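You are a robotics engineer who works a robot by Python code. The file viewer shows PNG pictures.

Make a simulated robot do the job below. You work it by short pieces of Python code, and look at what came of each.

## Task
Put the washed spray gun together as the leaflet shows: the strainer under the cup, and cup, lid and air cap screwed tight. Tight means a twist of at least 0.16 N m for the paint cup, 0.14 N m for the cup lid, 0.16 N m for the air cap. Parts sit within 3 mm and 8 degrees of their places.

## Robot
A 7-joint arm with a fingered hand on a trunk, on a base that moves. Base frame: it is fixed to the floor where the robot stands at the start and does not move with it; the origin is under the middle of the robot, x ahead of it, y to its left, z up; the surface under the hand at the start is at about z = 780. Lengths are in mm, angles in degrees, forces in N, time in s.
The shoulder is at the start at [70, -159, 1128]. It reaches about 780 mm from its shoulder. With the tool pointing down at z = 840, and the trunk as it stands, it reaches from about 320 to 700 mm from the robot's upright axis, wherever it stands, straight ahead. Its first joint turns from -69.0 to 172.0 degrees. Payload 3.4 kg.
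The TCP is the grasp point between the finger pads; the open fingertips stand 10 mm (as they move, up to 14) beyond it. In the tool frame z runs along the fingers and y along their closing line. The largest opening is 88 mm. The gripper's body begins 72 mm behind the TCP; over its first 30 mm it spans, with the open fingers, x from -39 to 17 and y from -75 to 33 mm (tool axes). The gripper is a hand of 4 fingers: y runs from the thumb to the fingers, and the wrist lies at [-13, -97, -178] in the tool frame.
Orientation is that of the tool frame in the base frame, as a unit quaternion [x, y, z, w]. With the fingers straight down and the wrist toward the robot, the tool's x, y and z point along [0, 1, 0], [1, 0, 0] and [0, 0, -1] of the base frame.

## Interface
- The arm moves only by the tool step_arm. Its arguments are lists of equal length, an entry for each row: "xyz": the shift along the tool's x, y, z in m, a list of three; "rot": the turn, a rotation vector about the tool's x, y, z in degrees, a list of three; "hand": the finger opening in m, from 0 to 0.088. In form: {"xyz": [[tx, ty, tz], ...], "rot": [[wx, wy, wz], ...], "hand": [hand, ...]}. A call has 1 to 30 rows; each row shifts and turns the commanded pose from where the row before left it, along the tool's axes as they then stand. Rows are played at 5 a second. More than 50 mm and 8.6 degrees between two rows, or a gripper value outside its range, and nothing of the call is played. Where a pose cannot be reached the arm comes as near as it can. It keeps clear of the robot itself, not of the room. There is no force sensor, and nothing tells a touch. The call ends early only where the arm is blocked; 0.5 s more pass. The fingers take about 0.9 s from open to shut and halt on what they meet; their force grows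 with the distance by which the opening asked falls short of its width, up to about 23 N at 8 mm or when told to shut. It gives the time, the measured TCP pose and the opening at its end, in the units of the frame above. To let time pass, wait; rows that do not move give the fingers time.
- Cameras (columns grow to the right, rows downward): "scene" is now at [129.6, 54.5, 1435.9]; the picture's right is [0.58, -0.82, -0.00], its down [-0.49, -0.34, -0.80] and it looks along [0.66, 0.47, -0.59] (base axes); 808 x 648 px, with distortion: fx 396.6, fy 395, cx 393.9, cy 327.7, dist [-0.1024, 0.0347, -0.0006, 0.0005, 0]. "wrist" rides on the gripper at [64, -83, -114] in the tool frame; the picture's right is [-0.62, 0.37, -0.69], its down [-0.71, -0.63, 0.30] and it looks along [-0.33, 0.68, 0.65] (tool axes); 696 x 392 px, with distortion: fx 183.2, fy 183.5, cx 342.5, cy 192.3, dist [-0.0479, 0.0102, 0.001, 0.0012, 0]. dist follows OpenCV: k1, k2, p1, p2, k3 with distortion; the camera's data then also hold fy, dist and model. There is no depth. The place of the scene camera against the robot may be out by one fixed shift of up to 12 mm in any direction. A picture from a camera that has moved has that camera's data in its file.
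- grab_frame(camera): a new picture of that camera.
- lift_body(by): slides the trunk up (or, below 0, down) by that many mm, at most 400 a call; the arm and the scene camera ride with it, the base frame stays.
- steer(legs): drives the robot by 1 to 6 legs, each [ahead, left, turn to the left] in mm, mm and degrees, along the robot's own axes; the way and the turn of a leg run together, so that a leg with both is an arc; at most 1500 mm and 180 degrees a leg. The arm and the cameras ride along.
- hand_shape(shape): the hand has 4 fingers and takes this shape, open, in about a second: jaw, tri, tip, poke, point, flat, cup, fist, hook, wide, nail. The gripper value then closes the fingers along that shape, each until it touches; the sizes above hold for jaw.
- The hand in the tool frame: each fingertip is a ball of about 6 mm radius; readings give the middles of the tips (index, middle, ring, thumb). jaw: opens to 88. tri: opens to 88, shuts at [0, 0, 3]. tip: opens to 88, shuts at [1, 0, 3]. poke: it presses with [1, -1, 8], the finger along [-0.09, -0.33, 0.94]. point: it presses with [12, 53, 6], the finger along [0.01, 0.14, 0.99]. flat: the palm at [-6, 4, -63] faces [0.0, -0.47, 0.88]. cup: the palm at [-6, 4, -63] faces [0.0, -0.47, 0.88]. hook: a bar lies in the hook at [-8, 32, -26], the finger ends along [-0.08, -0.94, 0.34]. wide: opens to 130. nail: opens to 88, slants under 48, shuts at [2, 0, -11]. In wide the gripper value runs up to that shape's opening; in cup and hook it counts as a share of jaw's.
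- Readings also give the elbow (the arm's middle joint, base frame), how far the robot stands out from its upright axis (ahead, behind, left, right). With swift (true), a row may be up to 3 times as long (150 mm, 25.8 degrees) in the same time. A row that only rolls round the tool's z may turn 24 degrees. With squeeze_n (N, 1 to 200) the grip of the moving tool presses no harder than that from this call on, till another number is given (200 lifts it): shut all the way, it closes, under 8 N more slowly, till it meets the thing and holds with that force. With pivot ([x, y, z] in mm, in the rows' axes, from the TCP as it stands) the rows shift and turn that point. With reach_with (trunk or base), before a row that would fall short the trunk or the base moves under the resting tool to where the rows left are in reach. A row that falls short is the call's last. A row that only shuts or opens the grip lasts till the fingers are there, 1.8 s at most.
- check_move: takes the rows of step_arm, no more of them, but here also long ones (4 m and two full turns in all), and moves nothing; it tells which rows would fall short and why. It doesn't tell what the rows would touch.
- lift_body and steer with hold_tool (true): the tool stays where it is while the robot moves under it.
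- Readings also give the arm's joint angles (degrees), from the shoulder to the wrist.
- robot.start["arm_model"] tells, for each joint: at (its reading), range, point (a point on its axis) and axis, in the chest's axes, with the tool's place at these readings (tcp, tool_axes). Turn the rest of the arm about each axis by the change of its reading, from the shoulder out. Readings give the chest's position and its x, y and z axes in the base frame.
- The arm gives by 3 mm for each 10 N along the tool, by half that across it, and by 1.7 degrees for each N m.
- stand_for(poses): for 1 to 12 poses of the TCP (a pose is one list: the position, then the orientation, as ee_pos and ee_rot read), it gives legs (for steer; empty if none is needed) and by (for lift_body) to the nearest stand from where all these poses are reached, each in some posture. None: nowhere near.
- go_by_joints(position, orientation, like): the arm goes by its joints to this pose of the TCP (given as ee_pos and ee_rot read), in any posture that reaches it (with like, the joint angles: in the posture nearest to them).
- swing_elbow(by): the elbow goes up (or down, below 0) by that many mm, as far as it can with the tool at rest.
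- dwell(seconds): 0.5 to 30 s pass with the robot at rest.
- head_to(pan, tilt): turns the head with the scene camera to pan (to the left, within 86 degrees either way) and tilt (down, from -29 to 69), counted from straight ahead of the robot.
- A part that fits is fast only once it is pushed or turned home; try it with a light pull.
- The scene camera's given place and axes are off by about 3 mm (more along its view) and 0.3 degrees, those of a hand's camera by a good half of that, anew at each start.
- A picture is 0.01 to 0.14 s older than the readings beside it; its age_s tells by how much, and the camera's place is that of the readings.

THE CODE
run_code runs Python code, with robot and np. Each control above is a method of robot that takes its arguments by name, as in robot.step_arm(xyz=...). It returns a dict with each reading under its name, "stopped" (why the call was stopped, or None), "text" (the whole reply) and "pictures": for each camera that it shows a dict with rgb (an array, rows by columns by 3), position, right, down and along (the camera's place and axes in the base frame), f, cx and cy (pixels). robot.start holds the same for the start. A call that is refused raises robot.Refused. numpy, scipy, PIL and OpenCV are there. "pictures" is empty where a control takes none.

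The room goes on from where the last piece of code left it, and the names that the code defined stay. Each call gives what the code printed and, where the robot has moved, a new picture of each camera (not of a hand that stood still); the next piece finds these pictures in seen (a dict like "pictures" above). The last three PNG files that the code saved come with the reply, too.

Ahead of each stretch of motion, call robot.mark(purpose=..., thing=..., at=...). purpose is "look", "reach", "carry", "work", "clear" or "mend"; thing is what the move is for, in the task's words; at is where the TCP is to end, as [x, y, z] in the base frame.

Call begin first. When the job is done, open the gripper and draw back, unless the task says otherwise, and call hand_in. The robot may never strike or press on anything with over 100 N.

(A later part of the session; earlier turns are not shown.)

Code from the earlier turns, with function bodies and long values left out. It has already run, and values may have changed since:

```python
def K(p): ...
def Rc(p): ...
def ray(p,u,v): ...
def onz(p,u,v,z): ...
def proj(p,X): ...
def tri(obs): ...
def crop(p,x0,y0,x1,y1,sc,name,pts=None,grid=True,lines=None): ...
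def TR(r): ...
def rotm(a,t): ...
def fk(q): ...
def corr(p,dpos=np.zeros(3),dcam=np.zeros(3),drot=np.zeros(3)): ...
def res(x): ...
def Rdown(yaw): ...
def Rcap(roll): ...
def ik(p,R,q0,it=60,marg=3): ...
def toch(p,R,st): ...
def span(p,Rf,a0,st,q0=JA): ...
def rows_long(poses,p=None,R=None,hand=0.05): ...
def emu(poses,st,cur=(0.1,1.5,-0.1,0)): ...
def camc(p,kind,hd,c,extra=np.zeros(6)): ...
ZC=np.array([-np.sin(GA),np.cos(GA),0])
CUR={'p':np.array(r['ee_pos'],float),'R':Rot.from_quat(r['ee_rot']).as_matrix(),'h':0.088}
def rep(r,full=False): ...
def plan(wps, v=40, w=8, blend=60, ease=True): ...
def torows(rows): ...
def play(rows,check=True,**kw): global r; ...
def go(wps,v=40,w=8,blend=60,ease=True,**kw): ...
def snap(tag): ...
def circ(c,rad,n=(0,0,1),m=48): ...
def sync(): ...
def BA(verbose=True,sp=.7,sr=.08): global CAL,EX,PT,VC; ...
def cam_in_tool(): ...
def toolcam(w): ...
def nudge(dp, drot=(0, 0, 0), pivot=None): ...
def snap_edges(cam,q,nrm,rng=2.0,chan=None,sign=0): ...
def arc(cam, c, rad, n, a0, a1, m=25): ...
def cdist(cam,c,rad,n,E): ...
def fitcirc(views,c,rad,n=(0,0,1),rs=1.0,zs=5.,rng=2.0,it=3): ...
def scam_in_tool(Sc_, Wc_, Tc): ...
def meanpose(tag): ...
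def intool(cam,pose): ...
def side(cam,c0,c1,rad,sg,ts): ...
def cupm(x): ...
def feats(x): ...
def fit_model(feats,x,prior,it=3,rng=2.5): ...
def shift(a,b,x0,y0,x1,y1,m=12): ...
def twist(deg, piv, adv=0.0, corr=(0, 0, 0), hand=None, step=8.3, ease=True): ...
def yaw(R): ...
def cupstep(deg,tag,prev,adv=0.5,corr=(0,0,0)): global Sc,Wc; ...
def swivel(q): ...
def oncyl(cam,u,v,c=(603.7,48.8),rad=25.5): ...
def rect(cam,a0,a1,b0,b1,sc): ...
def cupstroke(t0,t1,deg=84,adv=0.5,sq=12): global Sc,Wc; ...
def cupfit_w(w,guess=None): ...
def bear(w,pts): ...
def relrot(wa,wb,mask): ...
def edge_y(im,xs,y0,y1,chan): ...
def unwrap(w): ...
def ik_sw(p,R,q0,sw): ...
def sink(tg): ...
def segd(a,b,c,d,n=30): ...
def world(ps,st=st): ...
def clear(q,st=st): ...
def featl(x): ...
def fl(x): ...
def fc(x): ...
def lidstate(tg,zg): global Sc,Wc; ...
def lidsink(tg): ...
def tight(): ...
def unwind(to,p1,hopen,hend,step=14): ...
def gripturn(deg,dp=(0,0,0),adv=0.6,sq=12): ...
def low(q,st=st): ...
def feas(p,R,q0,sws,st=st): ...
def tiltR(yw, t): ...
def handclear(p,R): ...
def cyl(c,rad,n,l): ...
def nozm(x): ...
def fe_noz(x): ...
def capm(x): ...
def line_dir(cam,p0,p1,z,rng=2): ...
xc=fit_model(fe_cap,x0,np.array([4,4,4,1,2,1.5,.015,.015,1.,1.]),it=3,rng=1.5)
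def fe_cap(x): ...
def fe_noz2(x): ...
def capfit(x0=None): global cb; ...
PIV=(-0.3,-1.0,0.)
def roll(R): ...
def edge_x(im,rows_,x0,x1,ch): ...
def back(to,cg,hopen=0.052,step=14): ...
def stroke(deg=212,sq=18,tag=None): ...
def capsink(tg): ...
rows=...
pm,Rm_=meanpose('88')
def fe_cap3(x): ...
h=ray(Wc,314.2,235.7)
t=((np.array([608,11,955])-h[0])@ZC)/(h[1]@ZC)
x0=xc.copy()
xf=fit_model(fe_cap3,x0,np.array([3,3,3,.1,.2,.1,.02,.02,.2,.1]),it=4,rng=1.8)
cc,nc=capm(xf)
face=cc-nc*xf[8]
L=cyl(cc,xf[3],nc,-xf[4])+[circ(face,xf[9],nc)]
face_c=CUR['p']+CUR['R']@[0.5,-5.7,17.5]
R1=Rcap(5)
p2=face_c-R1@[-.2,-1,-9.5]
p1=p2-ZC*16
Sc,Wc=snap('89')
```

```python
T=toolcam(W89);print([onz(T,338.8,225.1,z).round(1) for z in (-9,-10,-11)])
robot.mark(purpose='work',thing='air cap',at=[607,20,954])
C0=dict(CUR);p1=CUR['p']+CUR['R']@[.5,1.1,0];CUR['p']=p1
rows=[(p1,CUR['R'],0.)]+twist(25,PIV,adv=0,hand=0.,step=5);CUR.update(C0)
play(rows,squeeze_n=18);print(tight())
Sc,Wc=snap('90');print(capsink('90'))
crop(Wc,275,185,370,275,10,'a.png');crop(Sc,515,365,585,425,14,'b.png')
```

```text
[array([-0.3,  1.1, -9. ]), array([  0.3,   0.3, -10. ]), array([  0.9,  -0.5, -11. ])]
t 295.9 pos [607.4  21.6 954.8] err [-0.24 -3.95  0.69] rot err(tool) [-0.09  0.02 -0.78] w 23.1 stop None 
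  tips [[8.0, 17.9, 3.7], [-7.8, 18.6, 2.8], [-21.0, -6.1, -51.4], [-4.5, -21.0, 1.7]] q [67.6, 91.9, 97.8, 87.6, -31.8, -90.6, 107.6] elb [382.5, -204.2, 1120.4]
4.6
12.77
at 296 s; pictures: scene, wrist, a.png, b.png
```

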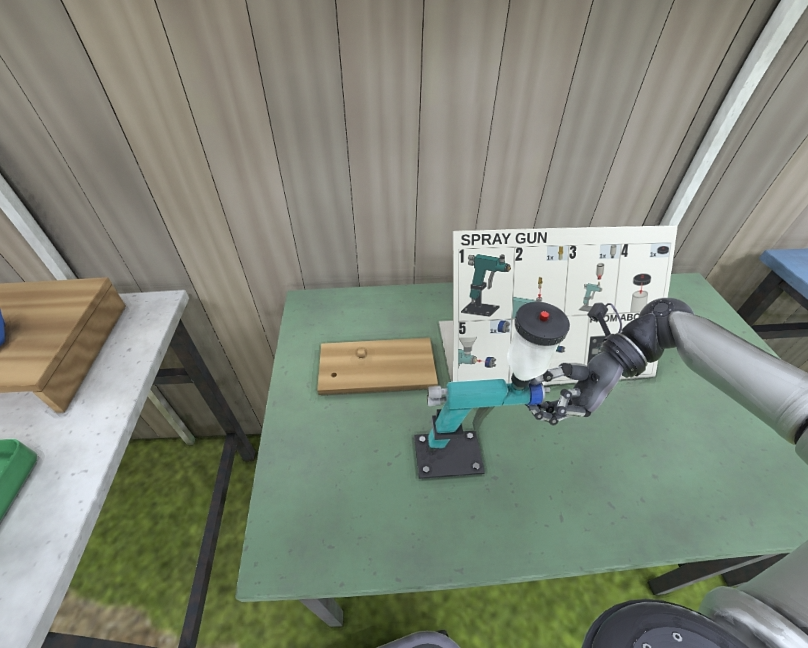

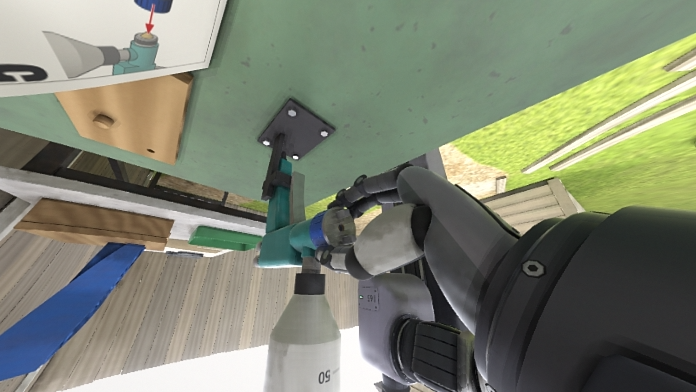

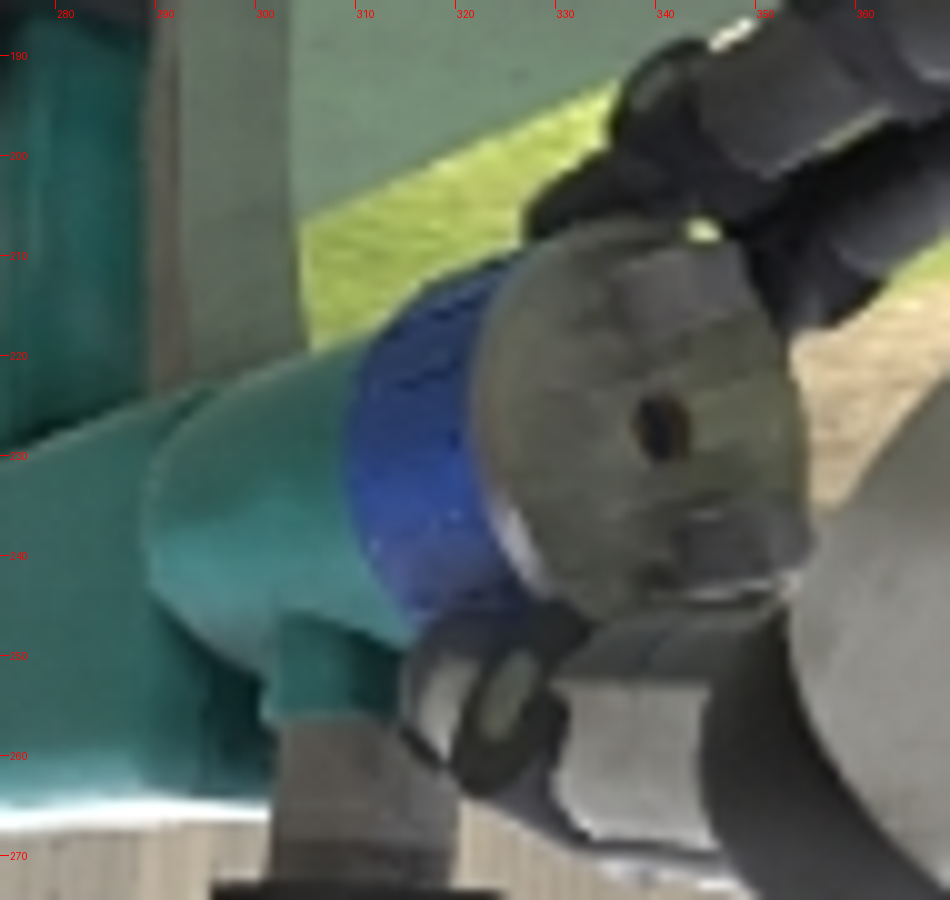

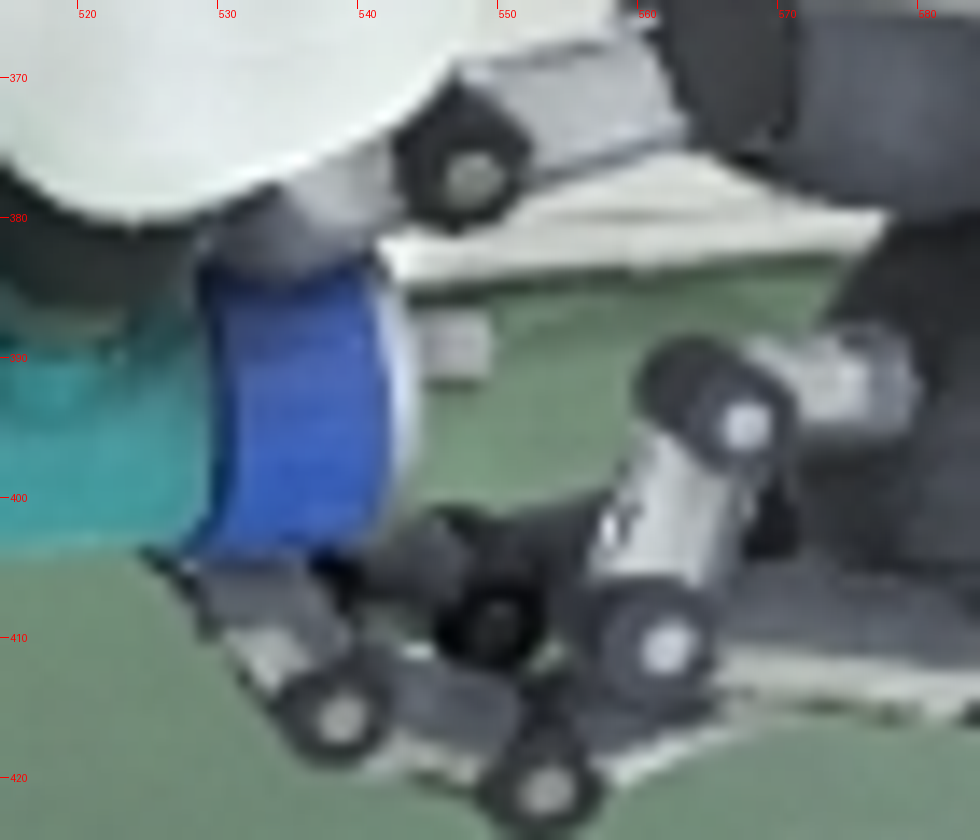

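```python
pe=CUR['p']-ZC*110+np.array([-25,0,30.])
robot.mark(purpose='clear',thing='air cap',at=[float(v) for v in pe.round()])
C0=dict(CUR);rows=[(CUR['p'],CUR['R'],0.055)];CUR['h']=0.055
rows+=plan([(CUR['p']-ZC*45,Rcap(26),0.06),(pe,Rcap(10),0.08)],v=25,blend=25);CUR.update(C0)
play(rows)
Sc,Wc=snap('91');print(capsink('91'))
crop(Sc,410,220,690,490,4,'a.png',grid=False);crop(Sc,495,290,585,420,8,'b.png')
u=proj(Wc,np.array([604,45,1020.]))[0].round().astype(int)
crop(Wc,max(0,u[0]-110),max(0,u[1]-120),min(696,u[0]+110),min(392,u[1]+100),4.5,'c.png',grid=False)
```

```text
t 299.1 pos [593.5 -88.6 984.4] err [-1.98 -4.9   0.29] rot err(tool) [ 0.01  0.11 -0.33] w 80.3 stop None 
  tips [[6.7, 46.4, 2.7], [-7.2, 46.2, 3.6], [-21.2, -5.7, -45.7], [0.2, -45.6, 2.4]] q [71.2, 104.0, 95.8, 80.6, -32.6, -95.6, 83.0] elb [331.4, -226.8, 1137.6]
12.9
at 299 s; pictures: scene, wrist, a.png, b.png, c.png
```

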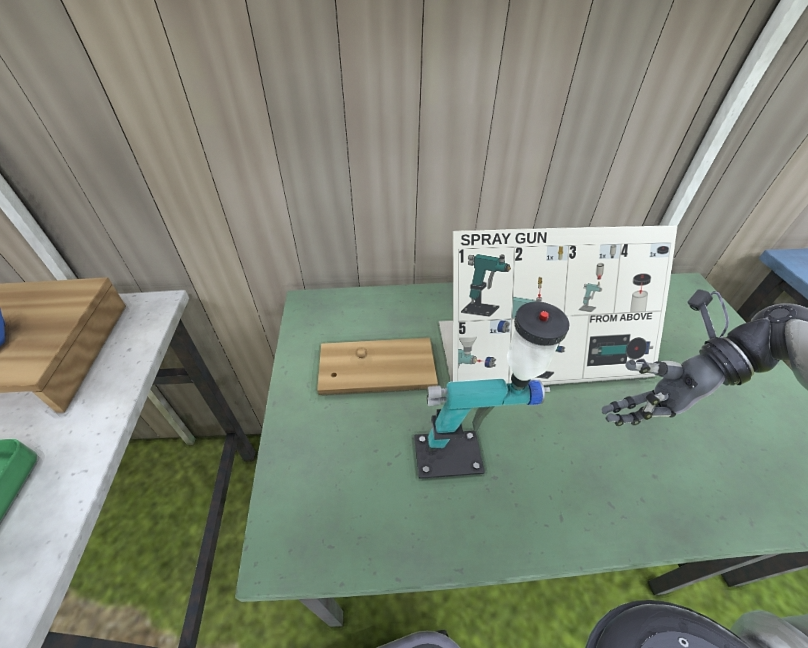

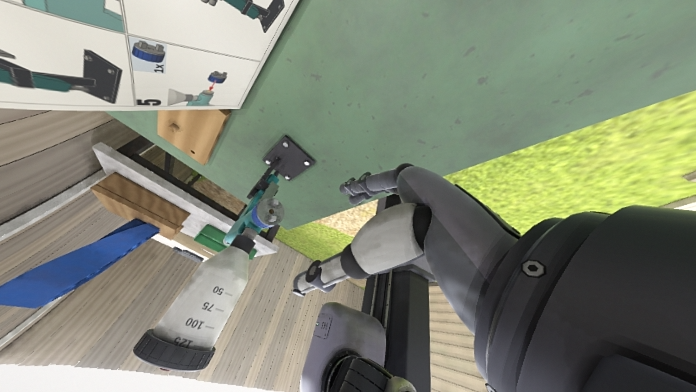

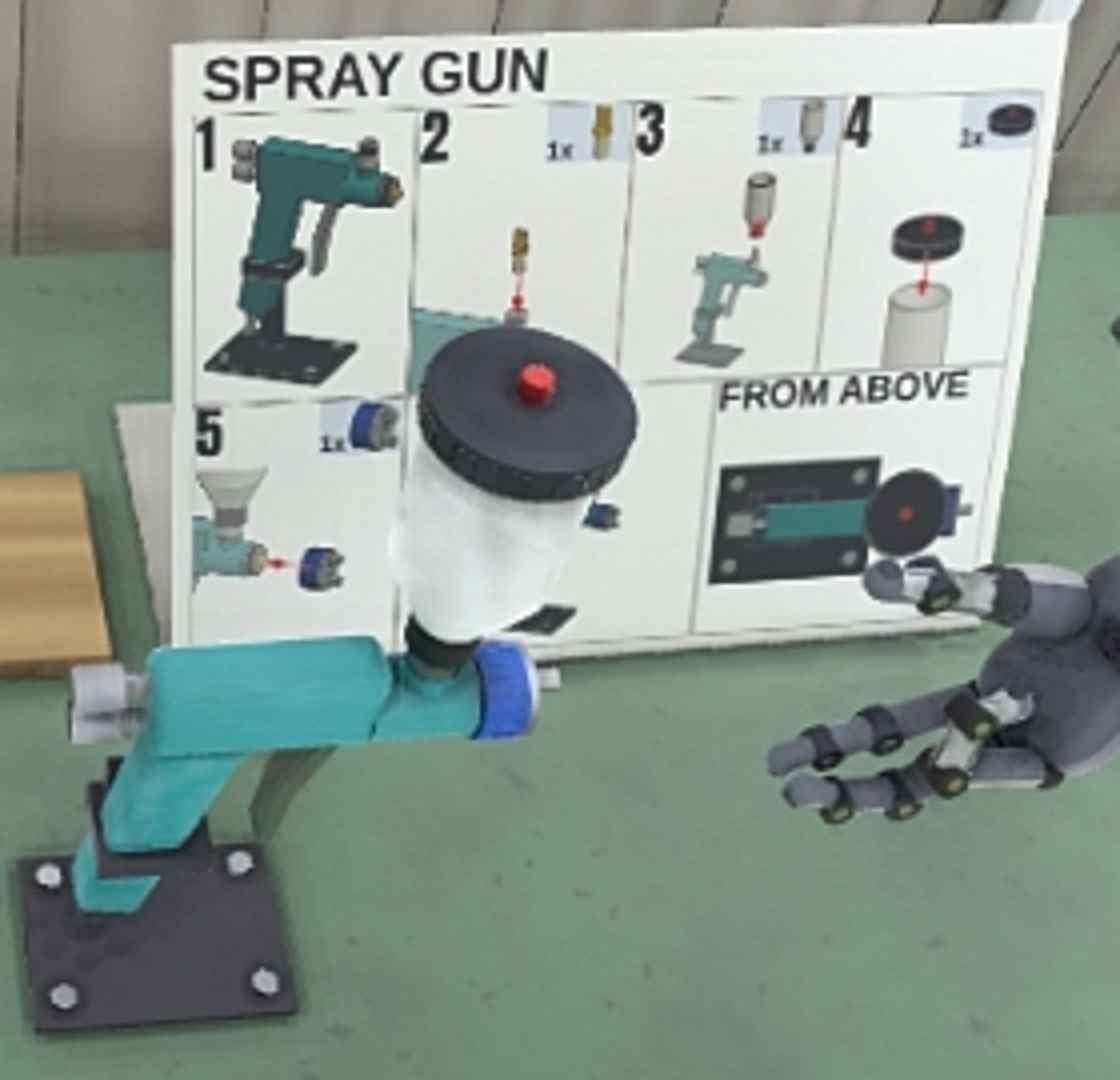

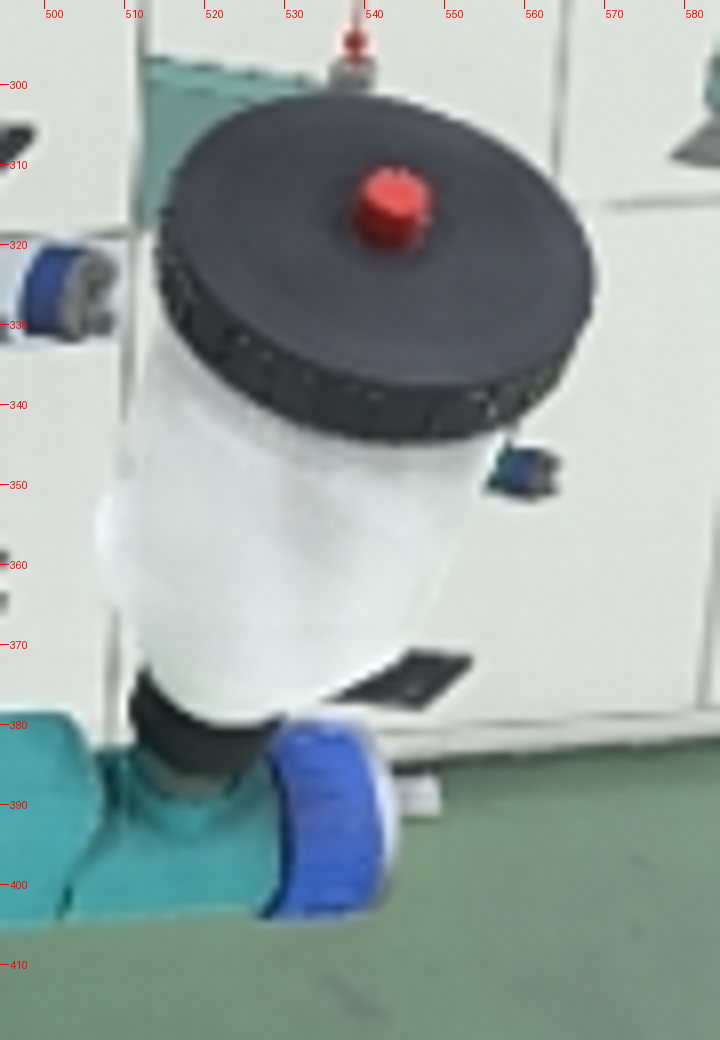

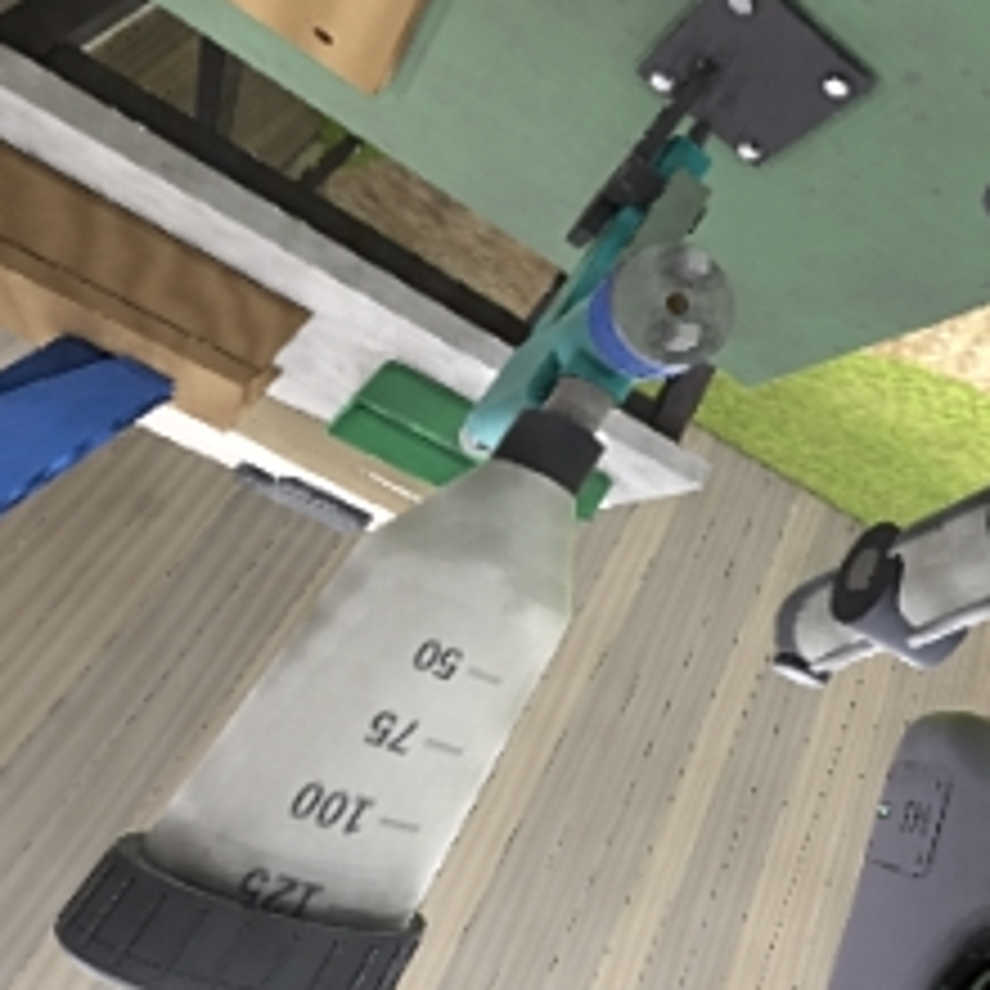

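Request:
hand_in()

```text
Handed in.
```

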